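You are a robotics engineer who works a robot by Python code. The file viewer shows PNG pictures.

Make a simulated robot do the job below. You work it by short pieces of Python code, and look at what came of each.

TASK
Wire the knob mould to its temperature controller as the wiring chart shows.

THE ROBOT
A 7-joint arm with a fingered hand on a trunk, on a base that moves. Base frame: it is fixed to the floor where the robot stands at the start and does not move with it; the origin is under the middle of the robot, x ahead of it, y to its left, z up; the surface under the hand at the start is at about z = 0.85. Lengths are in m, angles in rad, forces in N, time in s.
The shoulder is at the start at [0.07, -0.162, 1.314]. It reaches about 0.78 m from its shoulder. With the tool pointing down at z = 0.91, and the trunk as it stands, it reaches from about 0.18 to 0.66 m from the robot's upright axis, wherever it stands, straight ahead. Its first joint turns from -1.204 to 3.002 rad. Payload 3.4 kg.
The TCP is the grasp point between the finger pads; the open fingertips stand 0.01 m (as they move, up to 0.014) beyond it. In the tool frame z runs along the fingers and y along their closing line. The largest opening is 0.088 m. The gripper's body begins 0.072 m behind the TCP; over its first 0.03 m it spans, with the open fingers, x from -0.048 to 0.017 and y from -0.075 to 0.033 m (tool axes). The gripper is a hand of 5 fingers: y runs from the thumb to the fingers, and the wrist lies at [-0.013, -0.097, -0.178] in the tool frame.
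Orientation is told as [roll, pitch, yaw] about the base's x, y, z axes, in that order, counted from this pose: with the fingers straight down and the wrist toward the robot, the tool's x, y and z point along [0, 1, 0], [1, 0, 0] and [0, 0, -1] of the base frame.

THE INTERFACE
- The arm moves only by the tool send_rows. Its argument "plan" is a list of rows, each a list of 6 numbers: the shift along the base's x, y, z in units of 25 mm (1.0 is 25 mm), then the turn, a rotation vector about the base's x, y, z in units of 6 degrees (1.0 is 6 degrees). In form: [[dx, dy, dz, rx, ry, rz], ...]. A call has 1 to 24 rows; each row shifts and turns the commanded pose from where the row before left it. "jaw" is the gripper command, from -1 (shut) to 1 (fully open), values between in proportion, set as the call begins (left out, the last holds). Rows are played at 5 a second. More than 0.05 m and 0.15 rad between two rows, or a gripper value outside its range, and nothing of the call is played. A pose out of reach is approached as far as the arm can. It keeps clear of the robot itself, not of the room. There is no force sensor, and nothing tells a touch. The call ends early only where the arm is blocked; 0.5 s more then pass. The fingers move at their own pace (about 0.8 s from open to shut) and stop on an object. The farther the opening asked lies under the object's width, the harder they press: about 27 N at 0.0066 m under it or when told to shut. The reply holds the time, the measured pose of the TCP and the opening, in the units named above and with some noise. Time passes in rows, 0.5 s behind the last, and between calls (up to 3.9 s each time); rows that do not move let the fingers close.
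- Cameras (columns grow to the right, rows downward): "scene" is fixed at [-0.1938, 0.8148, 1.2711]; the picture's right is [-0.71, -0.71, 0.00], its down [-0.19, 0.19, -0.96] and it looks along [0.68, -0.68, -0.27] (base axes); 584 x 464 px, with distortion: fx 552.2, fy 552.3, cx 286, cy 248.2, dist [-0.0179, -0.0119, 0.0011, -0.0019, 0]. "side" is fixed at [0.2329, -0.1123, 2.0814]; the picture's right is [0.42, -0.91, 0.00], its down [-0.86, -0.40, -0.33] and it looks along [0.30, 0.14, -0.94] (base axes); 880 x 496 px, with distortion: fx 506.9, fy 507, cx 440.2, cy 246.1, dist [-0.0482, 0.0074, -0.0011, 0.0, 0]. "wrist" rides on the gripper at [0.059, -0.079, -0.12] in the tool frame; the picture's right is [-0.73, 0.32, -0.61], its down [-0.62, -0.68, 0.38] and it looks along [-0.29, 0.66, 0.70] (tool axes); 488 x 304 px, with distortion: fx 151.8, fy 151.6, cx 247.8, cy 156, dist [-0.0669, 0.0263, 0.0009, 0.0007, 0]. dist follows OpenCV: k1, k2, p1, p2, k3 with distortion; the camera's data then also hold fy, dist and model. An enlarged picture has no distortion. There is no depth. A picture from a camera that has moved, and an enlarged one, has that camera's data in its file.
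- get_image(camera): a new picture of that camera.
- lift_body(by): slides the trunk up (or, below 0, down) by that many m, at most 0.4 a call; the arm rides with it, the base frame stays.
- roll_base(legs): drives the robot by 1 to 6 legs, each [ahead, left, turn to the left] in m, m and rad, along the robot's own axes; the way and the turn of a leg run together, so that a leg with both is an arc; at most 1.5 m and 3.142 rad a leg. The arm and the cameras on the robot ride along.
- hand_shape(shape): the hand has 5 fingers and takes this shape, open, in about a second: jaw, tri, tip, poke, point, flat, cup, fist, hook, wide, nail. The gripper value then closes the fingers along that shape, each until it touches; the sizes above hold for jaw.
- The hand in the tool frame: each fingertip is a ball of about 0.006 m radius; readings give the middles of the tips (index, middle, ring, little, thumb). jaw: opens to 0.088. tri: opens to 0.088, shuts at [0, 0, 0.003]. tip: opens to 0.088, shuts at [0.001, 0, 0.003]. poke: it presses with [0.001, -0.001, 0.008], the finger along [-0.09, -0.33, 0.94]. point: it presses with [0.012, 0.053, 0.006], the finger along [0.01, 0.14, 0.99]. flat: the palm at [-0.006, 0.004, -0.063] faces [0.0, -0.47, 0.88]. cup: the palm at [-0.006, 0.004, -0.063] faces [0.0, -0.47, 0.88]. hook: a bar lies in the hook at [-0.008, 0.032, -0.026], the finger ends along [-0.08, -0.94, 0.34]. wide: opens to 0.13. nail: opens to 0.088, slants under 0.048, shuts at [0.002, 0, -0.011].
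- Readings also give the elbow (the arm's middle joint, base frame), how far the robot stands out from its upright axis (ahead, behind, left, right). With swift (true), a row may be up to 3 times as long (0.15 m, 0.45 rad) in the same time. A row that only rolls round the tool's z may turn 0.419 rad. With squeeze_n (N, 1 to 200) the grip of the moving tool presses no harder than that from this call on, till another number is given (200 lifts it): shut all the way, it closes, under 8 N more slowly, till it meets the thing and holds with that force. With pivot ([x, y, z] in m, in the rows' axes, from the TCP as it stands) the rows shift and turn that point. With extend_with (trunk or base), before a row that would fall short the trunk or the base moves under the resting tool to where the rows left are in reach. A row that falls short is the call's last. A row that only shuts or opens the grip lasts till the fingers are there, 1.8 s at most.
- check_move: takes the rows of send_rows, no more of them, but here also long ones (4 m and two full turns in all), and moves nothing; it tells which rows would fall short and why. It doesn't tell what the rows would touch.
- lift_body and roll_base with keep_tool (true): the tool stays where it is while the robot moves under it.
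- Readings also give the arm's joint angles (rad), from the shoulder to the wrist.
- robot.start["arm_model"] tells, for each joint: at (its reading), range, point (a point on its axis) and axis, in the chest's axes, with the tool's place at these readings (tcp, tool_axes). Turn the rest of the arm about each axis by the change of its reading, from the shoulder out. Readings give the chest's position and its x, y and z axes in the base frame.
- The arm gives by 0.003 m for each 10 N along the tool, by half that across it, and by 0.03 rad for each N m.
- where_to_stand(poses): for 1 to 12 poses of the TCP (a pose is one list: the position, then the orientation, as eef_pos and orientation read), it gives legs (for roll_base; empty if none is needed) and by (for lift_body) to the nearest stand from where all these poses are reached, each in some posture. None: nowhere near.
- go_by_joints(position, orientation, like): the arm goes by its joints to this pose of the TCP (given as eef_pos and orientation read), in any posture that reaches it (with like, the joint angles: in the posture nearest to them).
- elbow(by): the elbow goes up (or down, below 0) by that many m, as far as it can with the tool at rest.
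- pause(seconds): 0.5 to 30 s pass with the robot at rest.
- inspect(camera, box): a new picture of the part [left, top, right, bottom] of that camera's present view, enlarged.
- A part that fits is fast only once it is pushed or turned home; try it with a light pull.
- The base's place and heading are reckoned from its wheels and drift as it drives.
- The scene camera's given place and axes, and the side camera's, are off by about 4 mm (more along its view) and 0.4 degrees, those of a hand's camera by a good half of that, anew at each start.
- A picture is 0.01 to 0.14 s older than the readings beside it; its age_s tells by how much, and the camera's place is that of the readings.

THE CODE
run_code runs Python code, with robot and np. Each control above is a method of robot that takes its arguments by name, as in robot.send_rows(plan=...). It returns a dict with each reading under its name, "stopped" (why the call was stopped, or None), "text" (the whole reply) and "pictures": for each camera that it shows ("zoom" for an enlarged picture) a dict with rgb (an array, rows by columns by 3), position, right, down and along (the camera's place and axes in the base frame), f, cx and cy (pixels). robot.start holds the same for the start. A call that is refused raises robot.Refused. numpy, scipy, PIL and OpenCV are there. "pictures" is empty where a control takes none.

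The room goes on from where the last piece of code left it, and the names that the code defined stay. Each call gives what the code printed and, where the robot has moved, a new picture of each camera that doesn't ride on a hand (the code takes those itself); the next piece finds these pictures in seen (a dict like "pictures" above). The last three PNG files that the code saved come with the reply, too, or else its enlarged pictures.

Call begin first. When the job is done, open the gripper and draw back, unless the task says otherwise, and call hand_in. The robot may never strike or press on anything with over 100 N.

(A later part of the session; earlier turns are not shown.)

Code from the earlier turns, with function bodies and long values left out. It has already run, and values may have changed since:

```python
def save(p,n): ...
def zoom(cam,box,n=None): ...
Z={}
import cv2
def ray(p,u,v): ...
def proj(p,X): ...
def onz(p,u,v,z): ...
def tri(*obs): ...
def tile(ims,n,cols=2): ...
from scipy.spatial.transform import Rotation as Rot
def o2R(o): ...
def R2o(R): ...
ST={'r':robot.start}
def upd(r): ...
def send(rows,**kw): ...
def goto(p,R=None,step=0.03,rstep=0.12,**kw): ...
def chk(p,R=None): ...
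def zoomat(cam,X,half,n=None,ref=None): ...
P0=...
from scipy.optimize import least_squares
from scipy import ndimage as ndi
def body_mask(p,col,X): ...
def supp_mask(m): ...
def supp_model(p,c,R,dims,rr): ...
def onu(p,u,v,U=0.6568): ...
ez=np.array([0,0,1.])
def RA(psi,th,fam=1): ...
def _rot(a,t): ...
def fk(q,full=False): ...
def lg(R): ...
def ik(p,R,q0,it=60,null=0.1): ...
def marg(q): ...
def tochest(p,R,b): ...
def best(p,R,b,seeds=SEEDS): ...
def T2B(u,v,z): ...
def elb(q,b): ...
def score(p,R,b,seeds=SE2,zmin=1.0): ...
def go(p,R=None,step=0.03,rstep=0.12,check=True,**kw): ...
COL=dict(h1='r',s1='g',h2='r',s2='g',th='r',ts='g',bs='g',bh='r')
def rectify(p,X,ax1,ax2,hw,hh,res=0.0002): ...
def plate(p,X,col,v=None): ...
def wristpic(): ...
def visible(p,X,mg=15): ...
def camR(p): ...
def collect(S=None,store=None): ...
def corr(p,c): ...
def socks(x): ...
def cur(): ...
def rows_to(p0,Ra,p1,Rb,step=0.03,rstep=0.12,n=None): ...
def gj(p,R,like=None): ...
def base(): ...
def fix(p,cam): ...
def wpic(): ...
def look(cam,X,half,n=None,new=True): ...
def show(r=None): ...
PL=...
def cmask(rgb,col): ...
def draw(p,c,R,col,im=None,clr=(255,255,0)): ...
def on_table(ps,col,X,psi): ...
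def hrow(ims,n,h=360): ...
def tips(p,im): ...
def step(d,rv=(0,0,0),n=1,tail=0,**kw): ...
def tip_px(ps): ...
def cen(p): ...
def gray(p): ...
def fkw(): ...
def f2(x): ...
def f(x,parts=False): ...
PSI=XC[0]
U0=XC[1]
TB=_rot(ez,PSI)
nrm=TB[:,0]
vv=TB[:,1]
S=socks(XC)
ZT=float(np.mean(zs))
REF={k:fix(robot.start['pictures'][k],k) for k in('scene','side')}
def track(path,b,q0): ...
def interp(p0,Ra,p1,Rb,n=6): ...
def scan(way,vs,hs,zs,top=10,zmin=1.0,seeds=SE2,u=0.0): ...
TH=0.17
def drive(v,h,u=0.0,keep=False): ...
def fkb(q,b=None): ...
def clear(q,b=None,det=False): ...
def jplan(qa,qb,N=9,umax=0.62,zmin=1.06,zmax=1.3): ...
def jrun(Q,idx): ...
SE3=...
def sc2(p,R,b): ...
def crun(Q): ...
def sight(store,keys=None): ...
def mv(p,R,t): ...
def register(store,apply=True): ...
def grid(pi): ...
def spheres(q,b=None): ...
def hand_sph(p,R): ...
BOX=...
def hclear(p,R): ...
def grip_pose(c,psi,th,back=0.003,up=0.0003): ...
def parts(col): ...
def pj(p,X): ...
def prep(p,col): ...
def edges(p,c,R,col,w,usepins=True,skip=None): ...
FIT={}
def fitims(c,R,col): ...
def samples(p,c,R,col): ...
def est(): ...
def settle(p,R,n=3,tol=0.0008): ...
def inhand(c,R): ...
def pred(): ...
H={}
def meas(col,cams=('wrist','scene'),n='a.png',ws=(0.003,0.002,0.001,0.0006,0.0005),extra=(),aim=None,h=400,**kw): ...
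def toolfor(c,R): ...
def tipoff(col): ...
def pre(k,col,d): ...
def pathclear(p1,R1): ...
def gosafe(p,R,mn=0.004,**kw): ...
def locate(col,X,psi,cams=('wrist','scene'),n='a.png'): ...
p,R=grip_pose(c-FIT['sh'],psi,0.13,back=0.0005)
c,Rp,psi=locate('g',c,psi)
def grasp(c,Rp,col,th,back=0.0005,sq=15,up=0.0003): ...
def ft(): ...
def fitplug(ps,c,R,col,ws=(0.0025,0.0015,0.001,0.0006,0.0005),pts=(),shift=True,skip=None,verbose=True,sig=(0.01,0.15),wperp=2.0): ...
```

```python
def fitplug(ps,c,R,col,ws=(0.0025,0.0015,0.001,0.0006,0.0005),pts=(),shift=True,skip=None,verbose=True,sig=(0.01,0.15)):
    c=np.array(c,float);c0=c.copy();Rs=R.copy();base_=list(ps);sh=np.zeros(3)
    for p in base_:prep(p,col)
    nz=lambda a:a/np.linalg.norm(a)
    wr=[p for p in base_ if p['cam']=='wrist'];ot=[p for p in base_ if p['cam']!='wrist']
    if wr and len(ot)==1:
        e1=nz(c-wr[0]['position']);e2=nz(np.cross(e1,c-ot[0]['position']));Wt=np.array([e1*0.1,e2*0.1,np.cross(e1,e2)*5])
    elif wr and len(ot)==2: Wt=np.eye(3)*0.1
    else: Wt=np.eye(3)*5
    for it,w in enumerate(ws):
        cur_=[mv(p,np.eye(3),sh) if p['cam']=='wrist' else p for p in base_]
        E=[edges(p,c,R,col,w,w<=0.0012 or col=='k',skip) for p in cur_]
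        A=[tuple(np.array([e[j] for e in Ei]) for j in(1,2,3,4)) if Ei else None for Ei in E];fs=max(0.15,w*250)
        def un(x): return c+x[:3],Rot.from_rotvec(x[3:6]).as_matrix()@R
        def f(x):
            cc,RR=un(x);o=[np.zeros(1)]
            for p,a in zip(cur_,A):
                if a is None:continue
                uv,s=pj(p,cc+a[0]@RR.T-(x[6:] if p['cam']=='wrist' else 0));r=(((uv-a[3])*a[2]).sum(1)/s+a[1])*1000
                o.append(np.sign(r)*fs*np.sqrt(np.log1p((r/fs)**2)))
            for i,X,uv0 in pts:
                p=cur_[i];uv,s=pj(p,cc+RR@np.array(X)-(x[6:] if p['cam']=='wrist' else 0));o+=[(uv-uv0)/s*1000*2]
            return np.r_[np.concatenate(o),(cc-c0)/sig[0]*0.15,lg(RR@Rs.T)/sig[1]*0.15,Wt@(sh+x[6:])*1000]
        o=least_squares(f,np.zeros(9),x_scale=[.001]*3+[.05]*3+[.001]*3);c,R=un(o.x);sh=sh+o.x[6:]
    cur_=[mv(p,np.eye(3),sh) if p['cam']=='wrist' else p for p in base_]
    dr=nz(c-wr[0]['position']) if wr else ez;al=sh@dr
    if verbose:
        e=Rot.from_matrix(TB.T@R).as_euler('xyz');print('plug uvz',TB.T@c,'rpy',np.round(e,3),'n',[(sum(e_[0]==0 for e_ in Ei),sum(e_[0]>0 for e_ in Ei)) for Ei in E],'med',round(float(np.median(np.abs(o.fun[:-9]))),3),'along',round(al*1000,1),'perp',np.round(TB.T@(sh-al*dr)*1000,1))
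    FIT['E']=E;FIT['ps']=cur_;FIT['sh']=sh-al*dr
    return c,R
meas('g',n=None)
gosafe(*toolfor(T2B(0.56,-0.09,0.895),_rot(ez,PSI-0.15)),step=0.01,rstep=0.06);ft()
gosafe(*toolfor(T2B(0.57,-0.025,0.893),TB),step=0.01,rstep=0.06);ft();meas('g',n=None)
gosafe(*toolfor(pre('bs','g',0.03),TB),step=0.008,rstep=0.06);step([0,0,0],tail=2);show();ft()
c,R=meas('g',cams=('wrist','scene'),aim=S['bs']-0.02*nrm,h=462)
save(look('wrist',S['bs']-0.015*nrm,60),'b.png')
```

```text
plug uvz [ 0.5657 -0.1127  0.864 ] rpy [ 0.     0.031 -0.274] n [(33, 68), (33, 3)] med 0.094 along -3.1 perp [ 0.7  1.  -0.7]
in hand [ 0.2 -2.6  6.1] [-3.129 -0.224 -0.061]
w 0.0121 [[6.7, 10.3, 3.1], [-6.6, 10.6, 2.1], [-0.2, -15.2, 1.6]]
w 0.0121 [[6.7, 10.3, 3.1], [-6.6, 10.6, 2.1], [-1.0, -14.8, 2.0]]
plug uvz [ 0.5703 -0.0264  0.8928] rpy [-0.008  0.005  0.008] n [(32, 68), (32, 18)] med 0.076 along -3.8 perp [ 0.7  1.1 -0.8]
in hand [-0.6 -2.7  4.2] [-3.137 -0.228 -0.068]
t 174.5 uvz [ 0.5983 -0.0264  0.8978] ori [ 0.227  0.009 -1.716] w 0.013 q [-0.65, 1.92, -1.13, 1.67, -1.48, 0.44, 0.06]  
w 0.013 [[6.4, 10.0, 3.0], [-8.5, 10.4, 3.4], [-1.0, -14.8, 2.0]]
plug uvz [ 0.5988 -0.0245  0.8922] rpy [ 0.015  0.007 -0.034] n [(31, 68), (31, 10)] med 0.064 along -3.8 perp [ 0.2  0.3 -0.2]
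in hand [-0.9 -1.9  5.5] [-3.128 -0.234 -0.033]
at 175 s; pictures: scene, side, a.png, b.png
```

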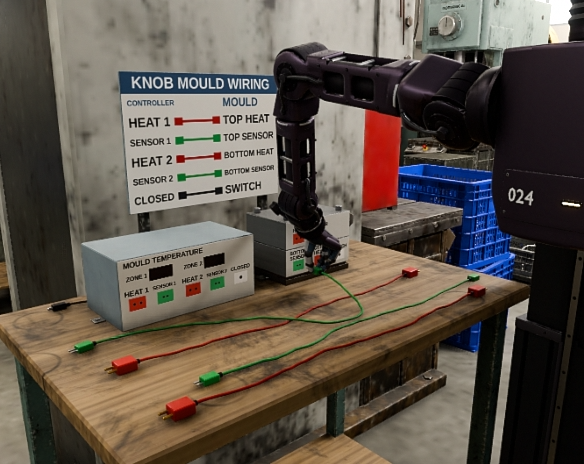

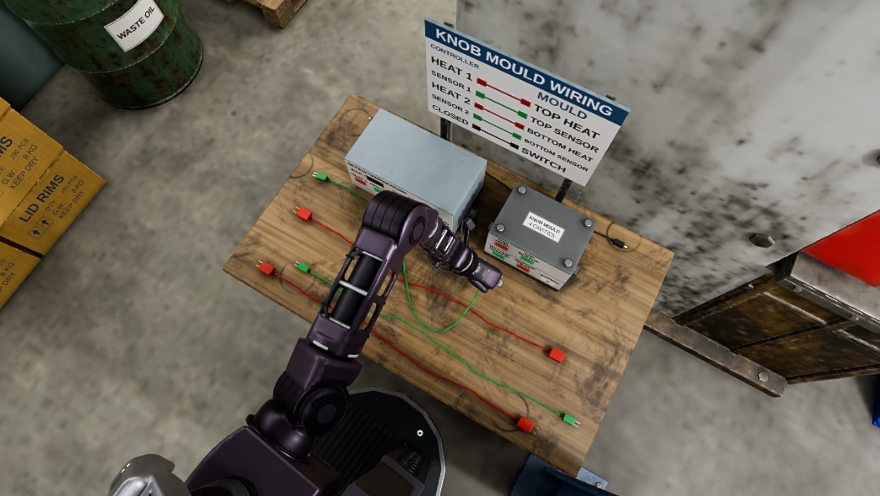

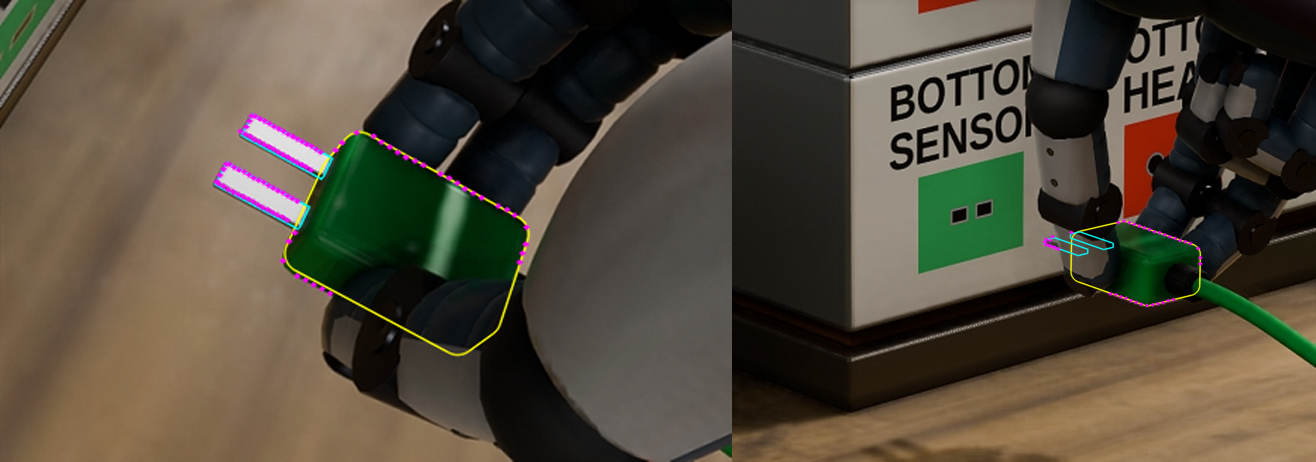

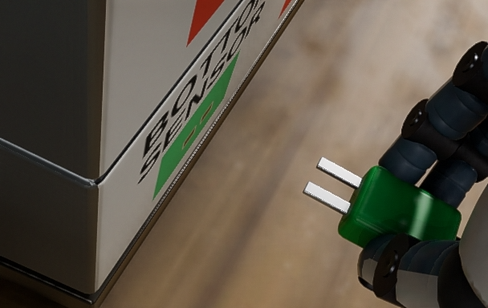

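```python
def plate_px(p,k):
    col=COL[k];a=cv2.GaussianBlur(p['rgb'].astype(np.float32),(0,0),0.6);R,G,B=a[...,0],a[...,1],a[...,2]
    cs=S[k]+np.array([[0,a_*0.017,b_*0.012] for a_,b_ in((1,1),(1,-1),(-1,-1),(-1,1))])@TB.T
    uv,s=pj(p,cs);reg=np.zeros(R.shape,np.uint8);cv2.fillConvexPoly(reg,np.round(uv).astype(np.int32),1);area=cv2.contourArea(uv.astype(np.float32))
    kk=int(0.006*s.mean())|1;reg=cv2.dilate(reg,np.ones((kk,kk),np.uint8))>0
    sg=(R-G) if col=='r' else (G-R);ok=reg&((R>2*G) if col=='r' else (G>1.25*R))
    if ok.sum()<50:return None
    bg=10 if col=='r' else -8
    m=reg&(sg>(np.median(sg[ok])+bg)/2);lab,n=ndi.label(m);m=lab==np.argmax(ndi.sum(m,lab,range(1,n+1)))+1
    ys,xs=np.nonzero(m);h=cv2.convexHull(np.stack([xs,ys],1).astype(np.float32));M=cv2.moments(h);M0=cv2.moments(uv.astype(np.float32))
    d=np.array([M['m10']/M['m00']-M0['m10']/M0['m00'],M['m01']/M['m00']-M0['m01']/M0['m00']])
    return d,M['m00']/area
def wshift(k):
    z=look('wrist',S[k],42,new=False);o=plate_px(z,k)
    if o is None:return None
    uv=pj(z,S[k])[0]+o[0];O,d=ray(z,*uv);t=(S[k]-O)-d*((S[k]-O)@d);print('wrist shift by plate',np.round(TB.T@t*1000,1),'area',round(o[1],2));return t
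def meas2(col,k,n='a.png',plate=True,t=None,ws=(0.002,0.001,0.0006,0.0005),h=400,side=False,**kw):
    c,R=pred();X=c+R[:,0]*0.008
    pw=look('wrist',X,46);ps=look('scene',(X+S[k])/2,30)
    if plate:t=wshift(k)
    if t is not None:pw=mv(pw,np.eye(3),t)
    c,R=fitplug([pw,ps]+([look('side',X,40)] if side else []),c,R,col,ws=ws,**kw);H['x'],H['R']=inhand(c,R);H['c']=c;H['Rw']=R;H['t']=t
    e=TB.T@(c+R[:,0]*tipoff(col)-S[k]);print('TIP err mm',np.round(e*1000,2),'rot',np.round(TB.T@lg(R@TB.T),3));H['e']=e
    if n:
        ims=fitims(c,R,col)
        for p,im in zip(FIT['ps'],ims):
            for sy in(-1,1):
                uv=pj(p,S[k]+vv*sy*PL[col]['py'])[0];cv2.drawMarker(im,(int(round(uv[0])),int(round(uv[1]))),(255,255,255),cv2.MARKER_CROSS,7,1)
        hrow(ims,n,h)
    return c,R
def align(col,k,d,rot=True,gain=1.0,n=None):
    c,R=H['c'],H['Rw'];tip=c+R[:,0]*tipoff(col);rv=lg(TB@R.T) if rot else np.zeros(3)
    if col=='k':rv=rv-nrm*(rv@nrm)
    p,_=cur();dt=(S[k]-nrm*d-tip);dp=dt*gain+(Rot.from_rotvec(rv).as_matrix()-np.eye(3))@(p-tip)
    step(dp,rv,n=n or max(1,int(np.ceil(np.linalg.norm(dp)/0.004))),tail=2)
meas2('g','bs',n=None)
align('g','bs',0.022);ft();meas2('g','bs',n=None)
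align('g','bs',0.018);ft();meas2('g','bs')
```

```text
wrist shift by plate [ 0.8  0.3 -0.1] area 0.97
plug uvz [ 0.5992 -0.0247  0.8921] rpy [ 0.012  0.006 -0.033] n [(30, 68), (31, 11)] med 0.066 along -3.2 perp [-0.  -0.1  0. ]
in hand [-0.5 -1.7  5.7] [-3.131 -0.233 -0.035]
TIP err mm [-29.78  -2.33   0.19] rot [ 0.012  0.006 -0.033]
w 0.013 [[6.4, 10.0, 3.0], [-7.8, 11.1, 3.6], [-1.0, -14.8, 2.0]]
wrist shift by plate [ 1.1 -0.   0.1] area 0.95
plug uvz [ 0.6071 -0.0229  0.8919] rpy [ 0.004 -0.007  0.01 ] n [(32, 68), (32, 13)] med 0.056 along -2.8 perp [ 0.   0.1 -0. ]
in hand [ 0.2 -2.3  4.7] [-3.13  -0.228 -0.047]
TIP err mm [-21.82   0.56   0.25] rot [ 0.004 -0.007  0.01 ]
w 0.013 [[6.4, 10.0, 3.0], [-7.8, 11.1, 3.6], [-1.0, -14.8, 2.0]]
wrist shift by plate [ 0.5  0.1 -0. ] area 1.0
plug uvz [ 0.6107 -0.0233  0.8911] rpy [ 0.003 -0.005  0.017] n [(33, 68), (32, 17)] med 0.076 along -2.2 perp [-0. -0.  0.]
in hand [-0.5 -1.9  5.5] [-3.121 -0.224 -0.055]
TIP err mm [-18.25   0.34  -0.6 ] rot [ 0.003 -0.004  0.017]
at 176 s; pictures: scene, side, a.png
```

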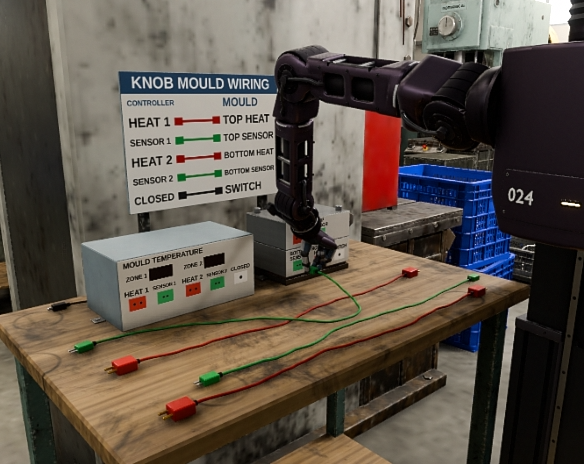

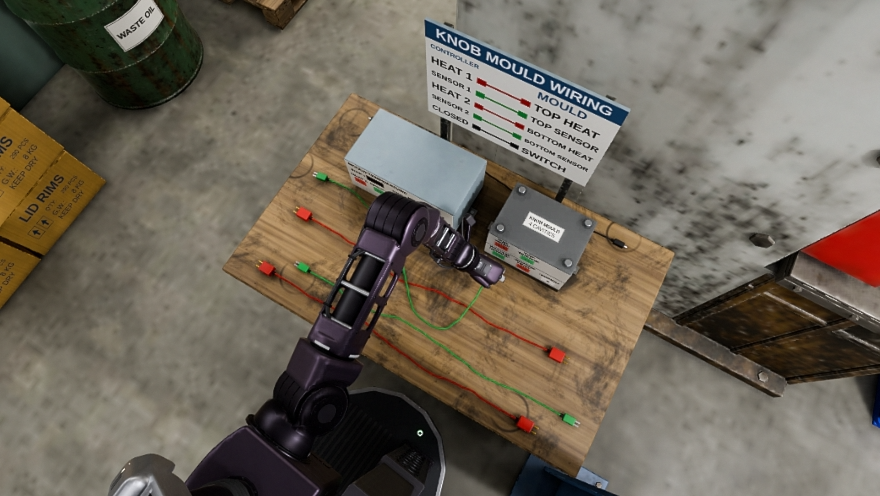

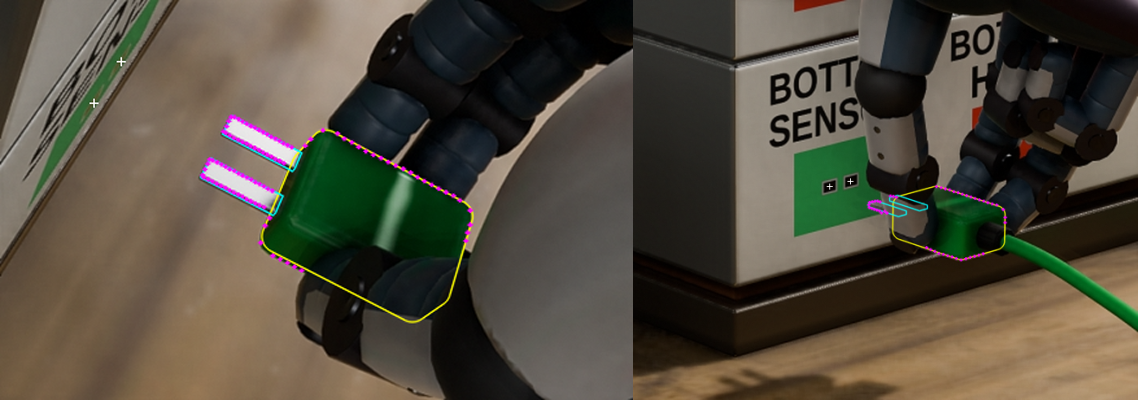

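```python
t0=TB@np.array([0.0008,0.0001,0])
align('g','bs',0.009);meas2('g','bs',n=None,plate=False,t=t0)
align('g','bs',0.003,rot=False);ft();meas2('g','bs',plate=False,t=t0)
ps=look('scene',S['bs']-0.005*nrm,14,'b.png')
```

```text
plug uvz [ 0.6201 -0.023   0.892 ] rpy [-0.041 -0.007  0.006] n [(33, 68), (33, 13)] med 0.093 along -3.1 perp [ 0.3  0.4 -0.3]
in hand [-0.1 -1.8  5.4] [ 3.124 -0.214 -0.06 ]
TIP err mm [-8.81  0.31  0.39] rot [-0.041 -0.007  0.005]
w 0.013 [[6.4, 10.0, 3.0], [-7.8, 11.1, 3.6], [-1.0, -14.8, 2.0]]
plug uvz [ 0.6261 -0.0238  0.8915] rpy [-0.034 -0.005  0.005] n [(32, 38), (32, 9)] med 0.084 along -1.7 perp [ 0.2  0.3 -0.2]
in hand [-0.5 -3.2  6.3] [ 3.131 -0.216 -0.059]
TIP err mm [-2.82 -0.42 -0.18] rot [-0.034 -0.005  0.005]
at 178 s; pictures: scene, side, a.png, b.png
```

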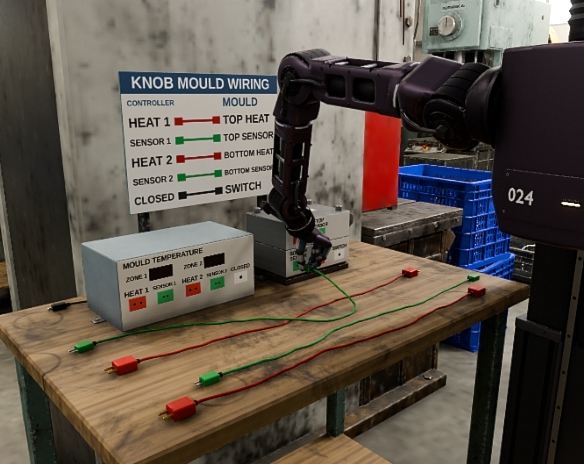

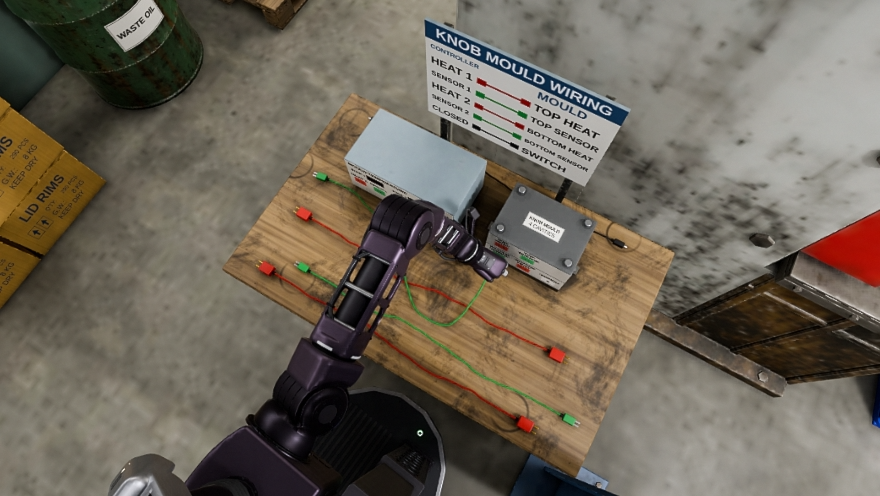

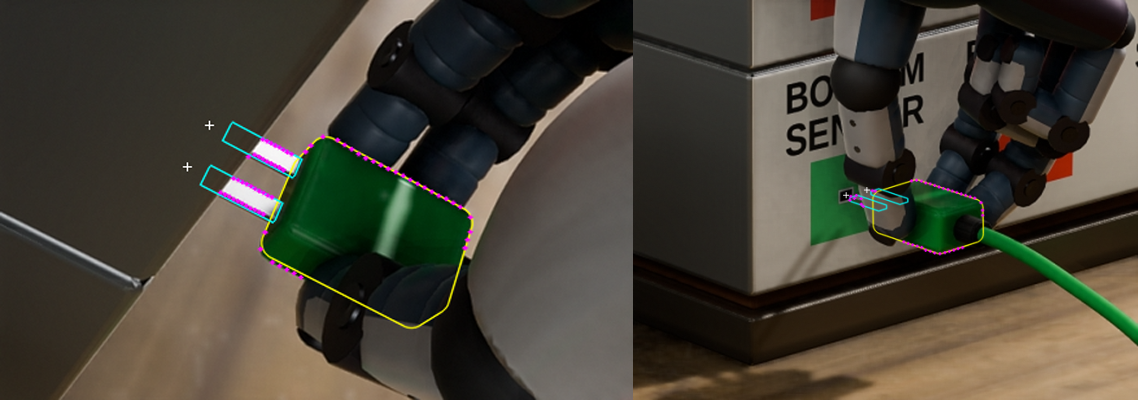

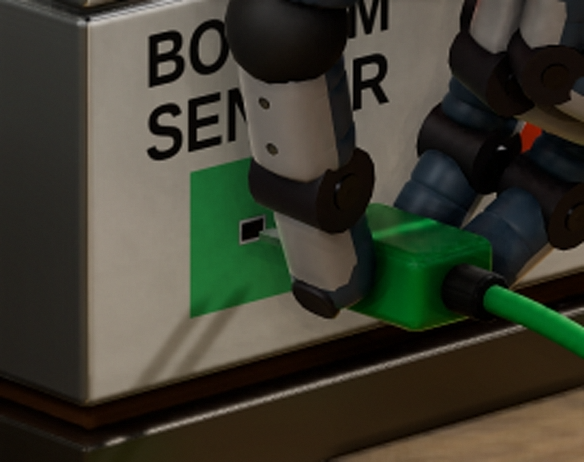

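```python
step(TB@np.array([0.0025,0.0003,0.0001]),tail=2);meas2('g','bs',n=None,plate=False,t=t0)
ims=[look('scene',S['bs']-0.005*nrm,14)['rgb']]
for i in range(2):
    step(0.002*nrm,tail=2);ft();meas2('g','bs',n='a.png',plate=False,t=t0);ims.append(look('scene',S['bs']-0.005*nrm,14)['rgb'])
hrow(ims,'b.png',330)
```

```text
plug uvz [ 0.6302 -0.0243  0.8907] rpy [-0.033 -0.015  0.02 ] n [(33, 8), (33, 12)] med 0.075 along -1.2 perp [ 0.3  0.4 -0.3]
in hand [-0.6 -0.1  6.1] [ 3.136 -0.206 -0.073]
TIP err mm [ 1.28 -0.6  -0.69] rot [-0.033 -0.015  0.02 ]
w 0.013 [[6.4, 10.0, 3.0], [-7.8, 11.1, 3.6], [-1.0, -14.8, 2.0]]
plug uvz [ 0.6313 -0.0237  0.8914] rpy [-0.054  0.     0.034] n [(28, 1), (33, 17)] med 0.085 along 0.5 perp [ 0.4  0.7 -0.5]
in hand [ 0.2 -1.1  5.9] [ 3.118 -0.221 -0.089]
TIP err mm [ 2.33  0.33 -0.45] rot [-0.054 -0.     0.034]
w 0.012 [[6.9, 8.9, 2.8], [-5.9, 10.7, 3.3], [-1.0, -14.8, 2.0]]
plug uvz [ 0.6317 -0.0236  0.8923] rpy [-0.051  0.021  0.054] n [(28, 0), (32, 11)] med 0.059 along -0.8 perp [ 0.9  1.5 -1.1]
in hand [-0.9 -2.3  5.2] [ 3.126 -0.239 -0.111]
TIP err mm [ 2.77  1.03 -0.06] rot [-0.052  0.02   0.055]
at 180 s; pictures: scene, side, a.png, b.png
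```

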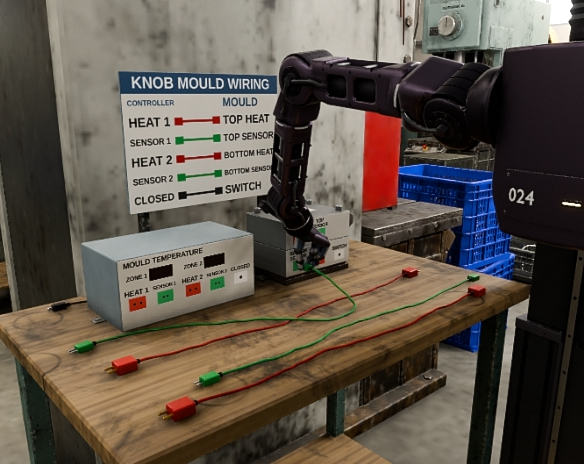

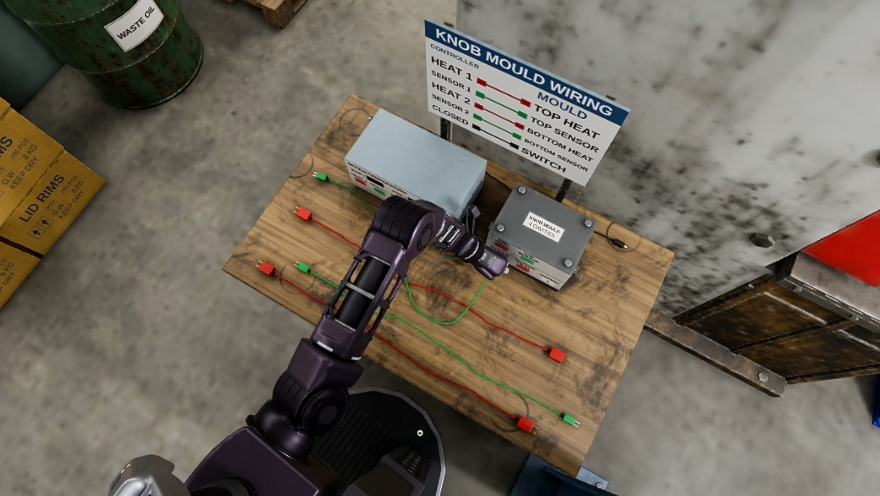

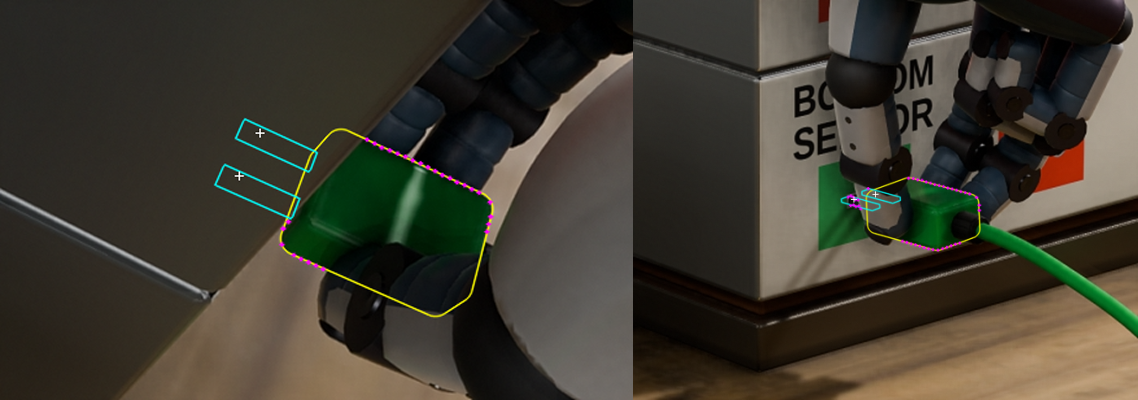

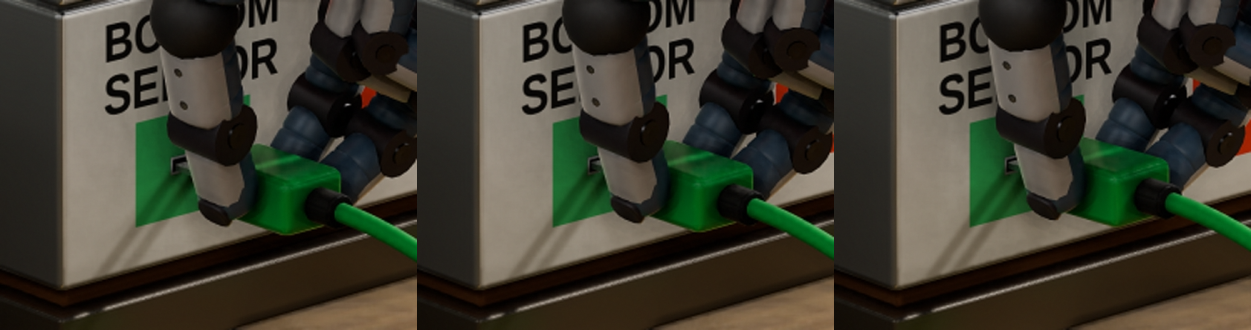

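```python
ims=[]
def meas3(col,k,**kw): return meas2(col,k,plate=False,t=t0,skip=lambda p,kk,X,q:kk>0,**kw)
for i in range(2):
    step(0.002*nrm+0.0005*vv,tail=2);show();ft();meas3('g','bs');ims.append(look('scene',S['bs']-0.005*nrm,14)['rgb'])
hrow(ims,'b.png',330)
```

```text
t 180.9 uvz [ 0.6321 -0.0252  0.8973] ori [ 0.22  -0.012 -1.704] w 0.0119 q [-0.58, 1.86, -1.13, 1.49, -1.3, 0.54, -0.21]  
w 0.0119 [[6.9, 8.9, 2.8], [-5.9, 10.7, 3.3], [-1.9, -14.5, 2.6]]
plug uvz [ 0.6325 -0.0237  0.892 ] rpy [-0.052  0.008  0.047] n [(22, 0), (32, 0)] med 0.052 along 0.6 perp [-0.3 -0.5  0.4]
in hand [-0.8 -1.5  5.2] [ 3.125 -0.226 -0.105]
TIP err mm [ 3.55  0.7  -0.01] rot [-0.052  0.007  0.048]
t 181.6 uvz [ 0.634  -0.0262  0.8973] ori [ 0.22  -0.012 -1.704] w 0.012 q [-0.57, 1.85, -1.13, 1.48, -1.3, 0.55, -0.22]  
w 0.012 [[6.9, 8.9, 2.8], [-5.9, 10.7, 3.3], [-0.6, -14.6, 1.3]]
plug uvz [ 0.6346 -0.0238  0.8916] rpy [-0.047 -0.     0.026] n [(18, 0), (31, 0)] med 0.045 along 1.8 perp [ 0.4  0.7 -0.5]
in hand [-0.8 -2.5  5.6] [ 3.125 -0.218 -0.083]
TIP err mm [ 5.69  0.13 -0.18] rot [-0.047 -0.001  0.026]
at 182 s; pictures: scene, side, a.png, b.png
```

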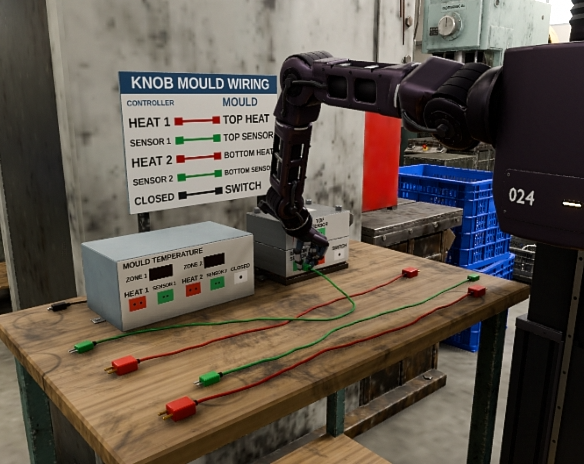

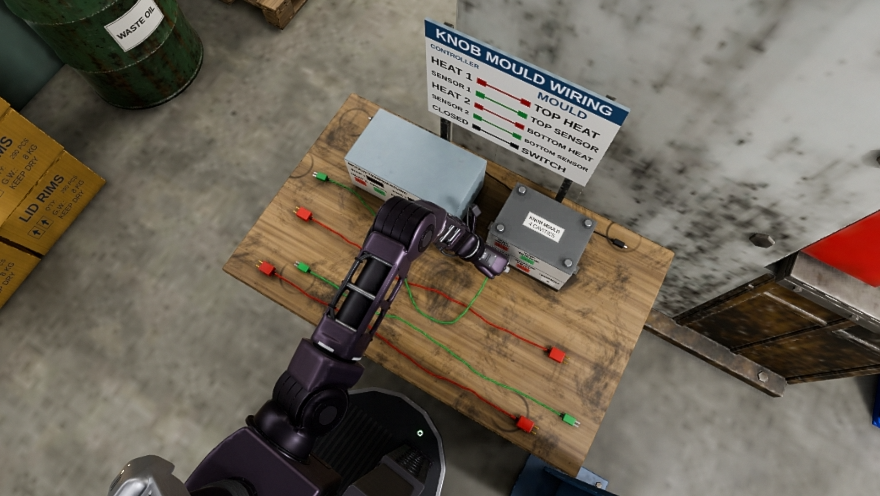

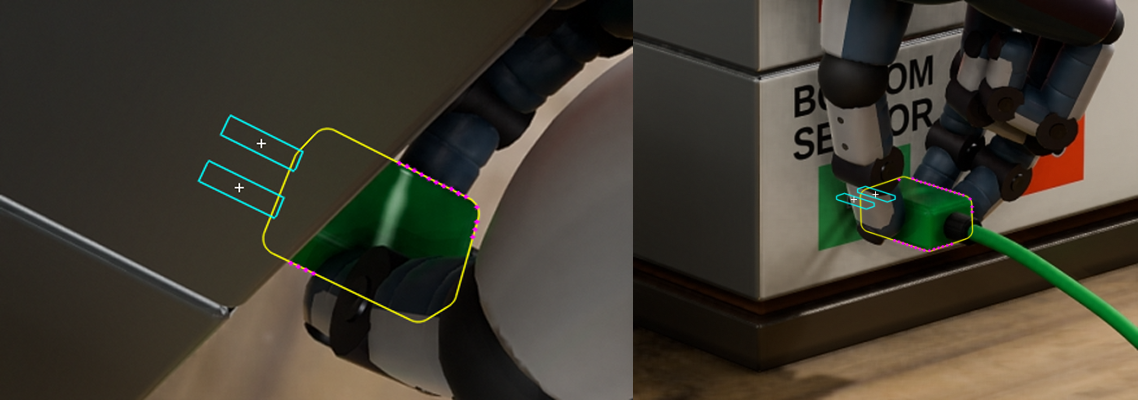

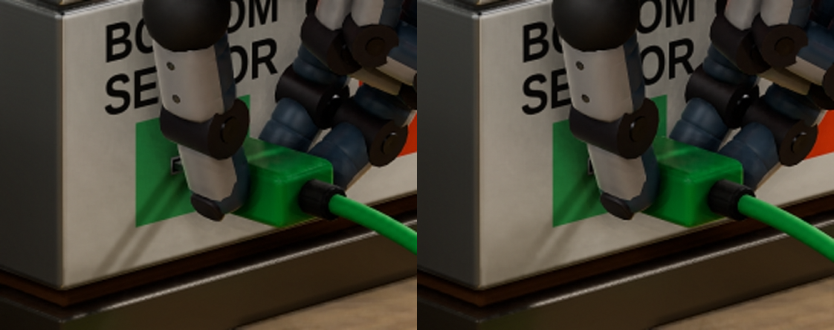

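```python
def depth(col,k):
    # scene view only, plug held on the socket axis
    ps=look('scene',S[k]-0.015*nrm,30);m=PL[col];prep(ps,col);d=H['e'][0];best_=None
    for w in(0.003,0.0015,0.0008,0.0005):
        c=S[k]+nrm*(d-tipoff(col));E=edges(ps,c,TB,col,w,False)
        if len(E)<6:break
        X,r,N,q=[np.array([e[j] for e in E]) for j in(1,2,3,4)]
        def f(x):
            uv,s=pj(ps,c+TB@np.array([x[0],0,x[1]])+X@TB.T);return np.r_[(((uv-q)*N).sum(1)/s+r)*1000,x[1]*500]
        o=least_squares(f,[0,0],x_scale=0.001,loss='cauchy',f_scale=max(0.15,w*250));d+=o.x[0]
    H['e'][0]=d;print('depth mm',round(d*1000,2),'of',m['pl']*1000,'dz',round(o.x[1]*1000,2),'n',len(E));return d,draw(ps,S[k]+nrm*(d-tipoff(col)),TB,col)
ims=[]
for i in range(4):
    step(0.002*nrm+0.0002*vv,tail=2);show();ft();d,im=depth('g','bs');ims.append(look('scene',S['bs']-0.005*nrm,14)['rgb'])
hrow(ims,'b.png',330)
```

```text
t 182.3 uvz [ 0.6344 -0.0249  0.8986] ori [ 0.22  -0.012 -1.704] w 0.0119 q [-0.57, 1.85, -1.13, 1.47, -1.29, 0.55, -0.23]  
w 0.0119 [[7.3, 10.1, 3.0], [-5.9, 10.7, 3.3], [-0.6, -14.6, 1.3]]
depth mm 5.84 of 12.0 dz -0.07 n 31
t 183.0 uvz [ 0.6356 -0.0237  0.897 ] ori [ 0.218 -0.012 -1.708] w 0.0119 q [-0.56, 1.84, -1.13, 1.46, -1.28, 0.56, -0.25]  
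w 0.0119 [[6.7, 8.8, 3.5], [-5.9, 10.7, 3.3], [-0.6, -14.6, 1.3]]
depth mm 6.1 of 12.0 dz -0.03 n 30
t 183.7 uvz [ 0.6364 -0.0255  0.8963] ori [ 0.22  -0.012 -1.704] w 0.0119 q [-0.56, 1.84, -1.13, 1.45, -1.27, 0.56, -0.26]  
w 0.0119 [[6.7, 8.8, 3.5], [-5.9, 10.7, 3.3], [-0.6, -14.6, 1.3]]
depth mm 6.99 of 12.0 dz -0.11 n 30
t 184.4 uvz [ 0.6397 -0.0252  0.8969] ori [ 0.22  -0.012 -1.704] w 0.0119 q [-0.56, 1.83, -1.13, 1.44, -1.26, 0.57, -0.27]  
w 0.0119 [[7.0, 10.1, 2.6], [-5.9, 10.7, 3.3], [-0.6, -14.6, 1.3]]
depth mm 9.68 of 12.0 dz -0.03 n 30
at 184 s; pictures: scene, side, b.png
```

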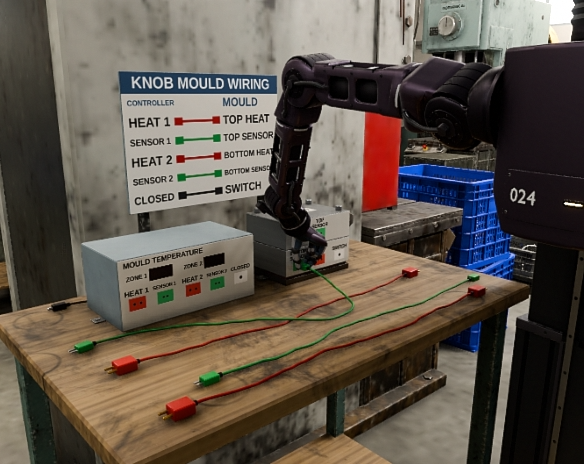

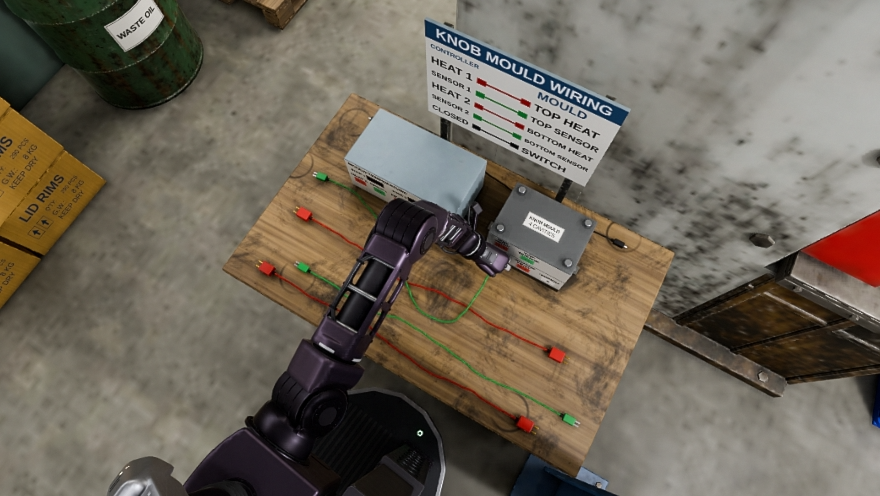

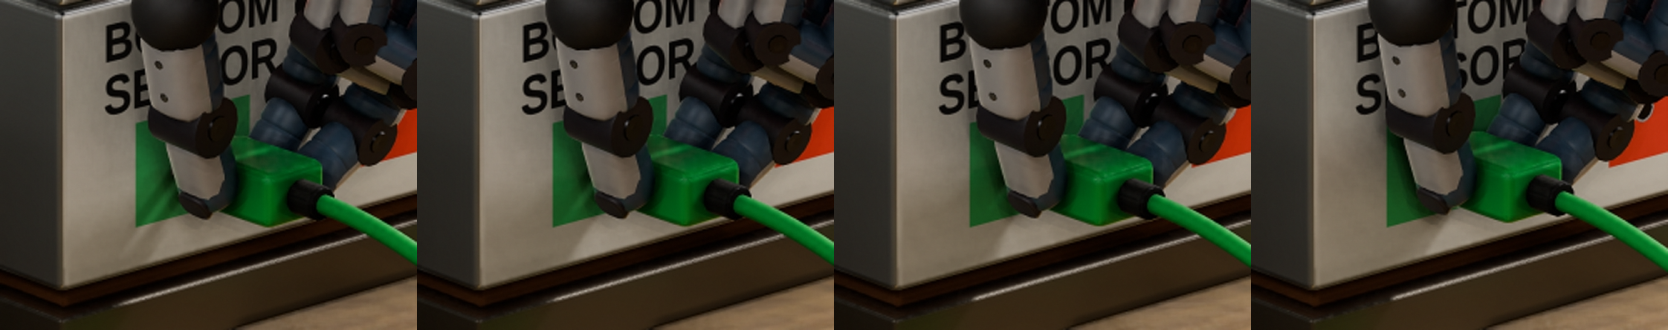

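```python
ims=[]
for i in range(3):
    step(0.002*nrm,tail=2);show();ft();d,im=depth('g','bs');ims.append(look('scene',S['bs']-0.005*nrm,14)['rgb'])
    if d>0.0119:break
hrow(ims+[im],'b.png',330)
```

```text
t 185.1 uvz [ 0.6416 -0.0251  0.8968] ori [ 0.218 -0.012 -1.704] w 0.0124 q [-0.55, 1.83, -1.13, 1.42, -1.25, 0.58, -0.29]  
w 0.0124 [[7.0, 10.1, 2.6], [-7.9, 10.2, 2.5], [-0.6, -14.6, 1.3]]
depth mm 12.44 of 12.0 dz 0.01 n 30
at 185 s; pictures: scene, side, b.png
```

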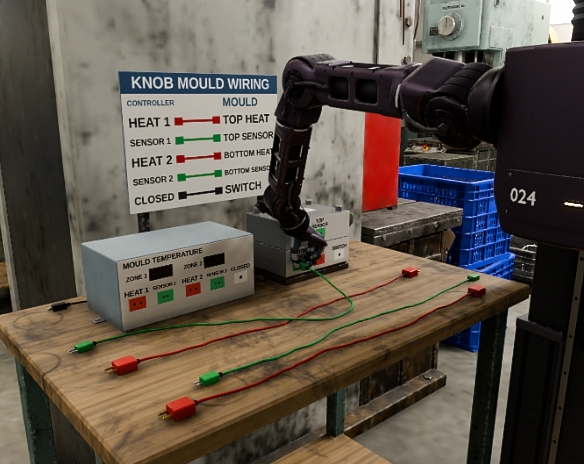

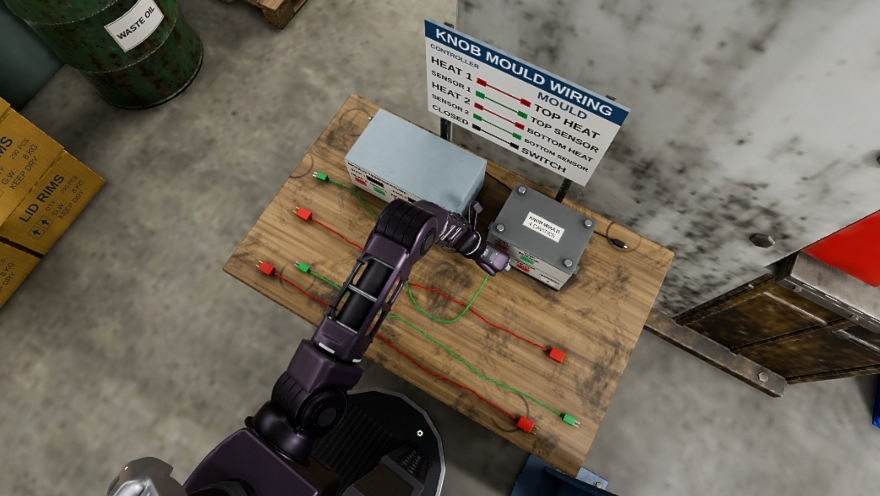

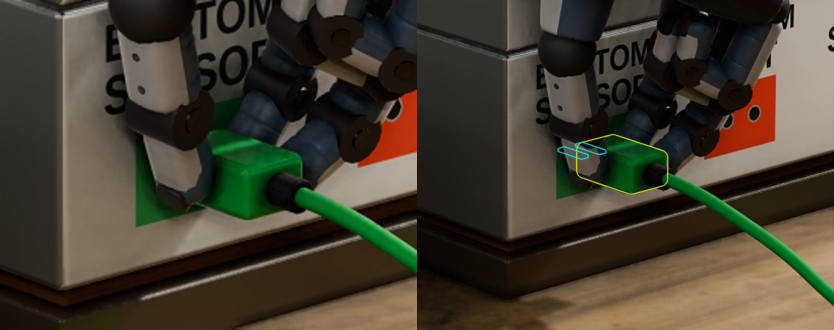

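```python
step(0.0015*nrm,tail=2);show();depth('g','bs')
for i in range(4):
    step(-0.002*nrm,tail=2);show();depth('g','bs')
send([[0]*6]*3,jaw=-0.3);show();depth('g','bs')
step(-0.004*nrm);step(-0.012*nrm+0.03*ez,n=4);step(-0.06*nrm+0.02*ez,n=3);show()
d,im=depth('g','bs')
hrow([look('scene',S['bs']-0.01*nrm,16)['rgb'],look('wrist',S['bs']-0.015*nrm,42)['rgb'],look('side',S['bs']-0.015*nrm,25)['rgb']],'a.png',330)
```

```text
t 185.8 uvz [ 0.642  -0.025   0.8966] ori [ 0.216 -0.015 -1.702] w 0.0124 q [-0.55, 1.82, -1.13, 1.42, -1.25, 0.58, -0.3]  
depth mm 12.49 of 12.0 dz -0.01 n 30
t 186.5 uvz [ 0.6415 -0.025   0.8967] ori [ 0.217 -0.013 -1.703] w 0.0124 q [-0.56, 1.83, -1.13, 1.43, -1.26, 0.58, -0.28]  
depth mm 12.48 of 12.0 dz -0.03 n 31
t 187.2 uvz [ 0.6399 -0.0245  0.8972] ori [ 0.217 -0.013 -1.704] w 0.0123 q [-0.56, 1.84, -1.13, 1.44, -1.27, 0.57, -0.27]  
depth mm 12.51 of 12.0 dz -0.03 n 31
t 187.9 uvz [ 0.6393 -0.0242  0.8972] ori [ 0.221 -0.012 -1.702] w 0.0125 q [-0.56, 1.84, -1.13, 1.45, -1.28, 0.57, -0.26]  
depth mm 12.63 of 12.0 dz -0.09 n 32
t 188.6 uvz [ 0.6389 -0.0237  0.8985] ori [ 0.222 -0.012 -1.702] w 0.0124 q [-0.56, 1.84, -1.13, 1.46, -1.28, 0.56, -0.24]  
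depth mm 12.81 of 12.0 dz -0.22 n 30
t 190.3 uvz [ 0.6382 -0.0222  0.8974] ori [ 0.222 -0.01  -1.704] w 0.0316 q [-0.56, 1.84, -1.12, 1.46, -1.28, 0.56, -0.25]  
depth mm 13.17 of 12.0 dz -0.17 n 32
t 193.3 uvz [ 0.5635 -0.0228  0.9476] ori [ 0.224 -0.009 -1.703] w 0.0316 q [-0.74, 2.13, -1.19, 1.92, -1.58, 0.28, 0.24]  
depth mm 13.02 of 12.0 dz -0.34 n 26
at 193 s; pictures: scene, side, a.png
```

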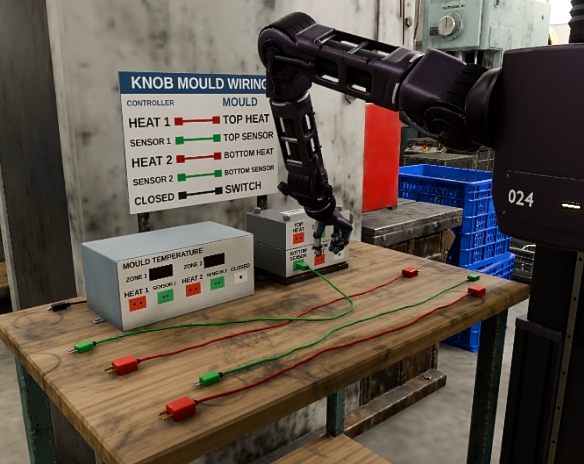

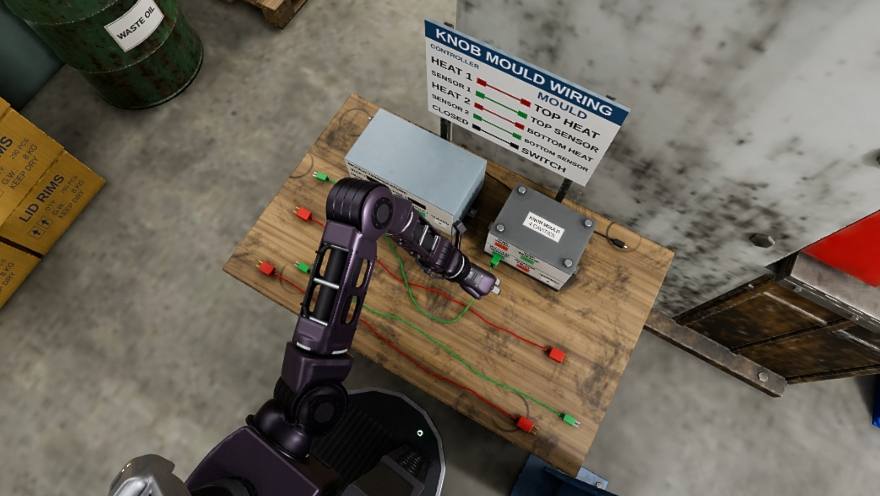

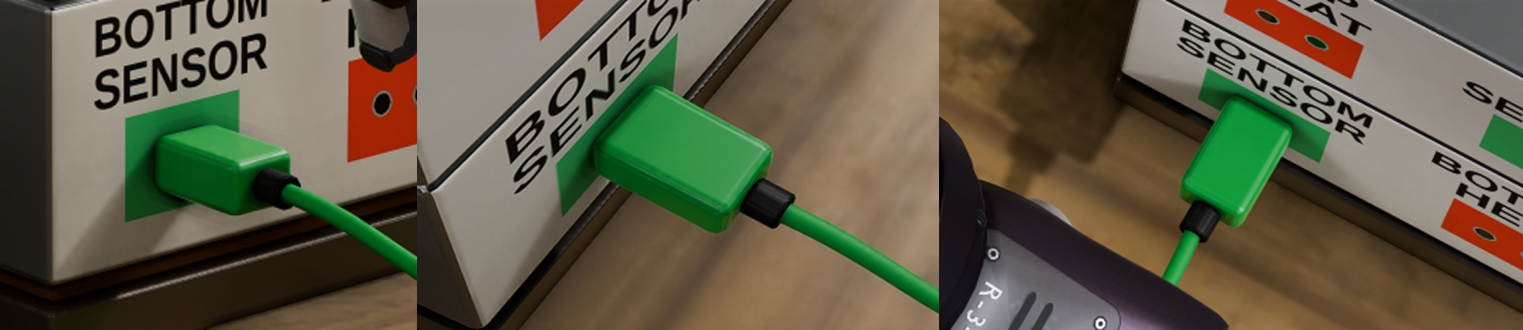

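```python
print('ctrl edges',onu(fix(Z['c_h1'],'scene'),92,230,U0),onu(fix(Z['c_cl'],'scene'),458,200,U0),'mould',onu(fix(Z['m_th'],'scene'),146,50,U0),onu(fix(Z['m_sw'],'scene'),410,100,U0))
c,Rp,psi=locate('g',P0['g1L'],1.49,cams=('side','scene'))
G1L=(c.copy(),psi)
SE4=SE3+[np.array(s) for s in ([0,1.2,-1.2,1.2,0.9,-0.6,0.5],[0,1.2,-1.2,1.2,-2.2,0.6,-2.5],[0,1.2,-1.2,1.2,2.2,0.6,-0.5])]
res=scan([(c,RA(psi,TH)),(T2B(0.55,0.35,0.92),RA(0.7,TH)),(S['s2']-0.06*nrm,RA(PSI,TH)),(S['s2']-0.015*nrm,RA(PSI,TH))],[0.15,0.25],[1.36,1.7,2.0],[1.18,1.26],top=10,seeds=SE4)
```

```text
ctrl edges [0.6551 0.4138 0.9081] [0.6551 0.108  0.897 ] mould [0.6551 0.015  0.9977] [ 0.6551 -0.1925  0.9147]
plug uvz [0.6296 0.4965 0.8553] psi 1.61 rms 0.13
plug uvz [0.6294 0.4963 0.8559] rpy [0.02  0.012 1.684] n [(55, 61), (53, 66)] med 0.089 along 0.0 perp [0. 0. 0.]
0.44 (0.15, 2.0, 1.18) [-0.0, 1.8, -1.8, 1.3, -0.8, -0.2, -1.8] [-0.6, 1.6, -2.1, 1.2, 0.7, 0.7, -1.7] [1.23 1.17]
0.42 (0.15, 1.7, 1.26) [0.7, 1.6, -1.9, 1.2, -2.4, 0.4, -0.8] [-0.1, 1.7, -1.7, 1.2, -0.8, 0.6, -0.6] [1.24 1.28]
0.41 (0.25, 2.0, 1.26) [-0.4, 1.5, -1.8, 1.3, -0.7, -0.6, -1.7] [-0.7, 1.2, -2.1, 0.9, -2.1, -0.7, 1.3] [1.23 1.17]
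0.41 (0.15, 1.7, 1.26) [-0.1, 1.6, -1.1, 1.2, -2.5, 0.4, -0.7] [-0.1, 1.7, -1.6, 1.2, -0.8, 0.6, -0.6] [1.24 1.28]
0.39 (0.15, 1.7, 1.18) [0.2, 1.8, -1.3, 1.4, -2.3, 0.4, -0.9] [-0.0, 2.0, -1.7, 1.4, -0.8, 0.7, -0.7] [1.23 1.27]
0.39 (0.15, 1.7, 1.26) [-0.5, 1.6, -0.7, 1.2, -2.5, 0.4, -0.7] [-0.1, 1.7, -1.6, 1.2, -0.8, 0.6, -0.6] [1.25 1.28]
0.39 (0.15, 1.7, 1.18) [1.0, 1.8, -1.8, 1.4, -2.3, 0.6, -1.1] [-0.0, 2.0, -1.7, 1.4, -0.8, 0.7, -0.7] [1.21 1.27]
0.33 (0.25, 1.7, 1.18) [-0.4, 2.0, -1.3, 1.6, -0.5, -0.4, -2.3] [-0.4, 1.8, -1.9, 1.4, 0.2, 0.4, -1.5] [1.26 1.23]
0.31 (0.25, 1.36, 1.18) [0.2, 1.7, -1.0, 1.7, -2.4, 0.7, -1.0] [-0.1, 2.0, -1.3, 1.6, -1.3, 0.8, -0.4] [1.21 1.29]
0.31 (0.25, 1.36, 1.18) [-0.3, 1.8, -0.7, 1.7, -2.5, 0.6, -0.8] [-0.1, 2.0, -1.3, 1.6, -1.3, 0.8, -0.4] [1.24 1.29]
at 193 s; pictures: a.png
```

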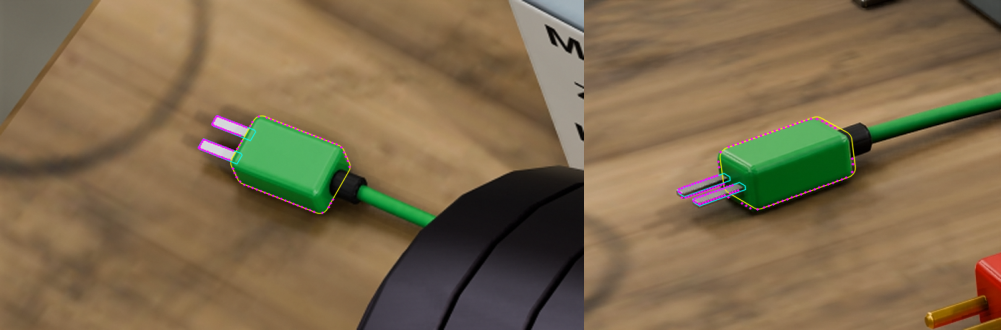

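```python
BOX[1]=((0.655,0.83),(0.106,0.416),(0,0.987));BOX[2]=((0.655,0.82),(-0.194,0.016),(0,0.999))
gosafe(T2B(0.5,-0.05,1.04),RA(-0.1,0.25))
drive(0.17,1.75);show()
st=[]
for p,R in [(T2B(0.52,0.25,0.97),RA(0.3,0.4)),(T2B(0.52,0.12,0.96),RA(0.0,0.4))]:
    gosafe(p,R);show();sight(st,['h1','s1','h2','s2','th','ts','bh'])
register(st,apply=len(st)>=4);save(REF['wrist'],'a.png')
```

```text
base uv [-0.0003  0.1729  0.    ] (np.float64(1.742933031842914), np.float64(1.2580937707186821))
t 197.0 uvz [0.5023 0.2563 1.0414] ori [ 0.249  0.    -1.309] w 0.0316 q [-0.35, 2.39, -1.59, 2.31, -2.17, 0.33, 0.62]  
t 198.0 uvz [0.5172 0.2479 0.9708] ori [ 0.398  0.    -1.269] w 0.0316 q [-0.03, 2.1, -1.72, 2.26, -2.5, 0.75, 0.93]  
[('h1', 789), ('s1', 776), ('h2', 804), ('s2', 789), ('th', 837), ('ts', 812), ('bh', 855)]
t 199.6 uvz [0.5208 0.1234 0.9556] ori [ 0.402 -0.005 -1.572] w 0.0316 q [0.14, 1.97, -2.2, 2.11, -2.69, 0.52, 1.27]  
[('s2', 788), ('th', 831), ('ts', 820), ('bh', 846)]
drift uvz [-0.0003  0.0013  0.0006] yaw 0.0099 rms 0.62 11
at 200 s; pictures: scene, side, a.png
```

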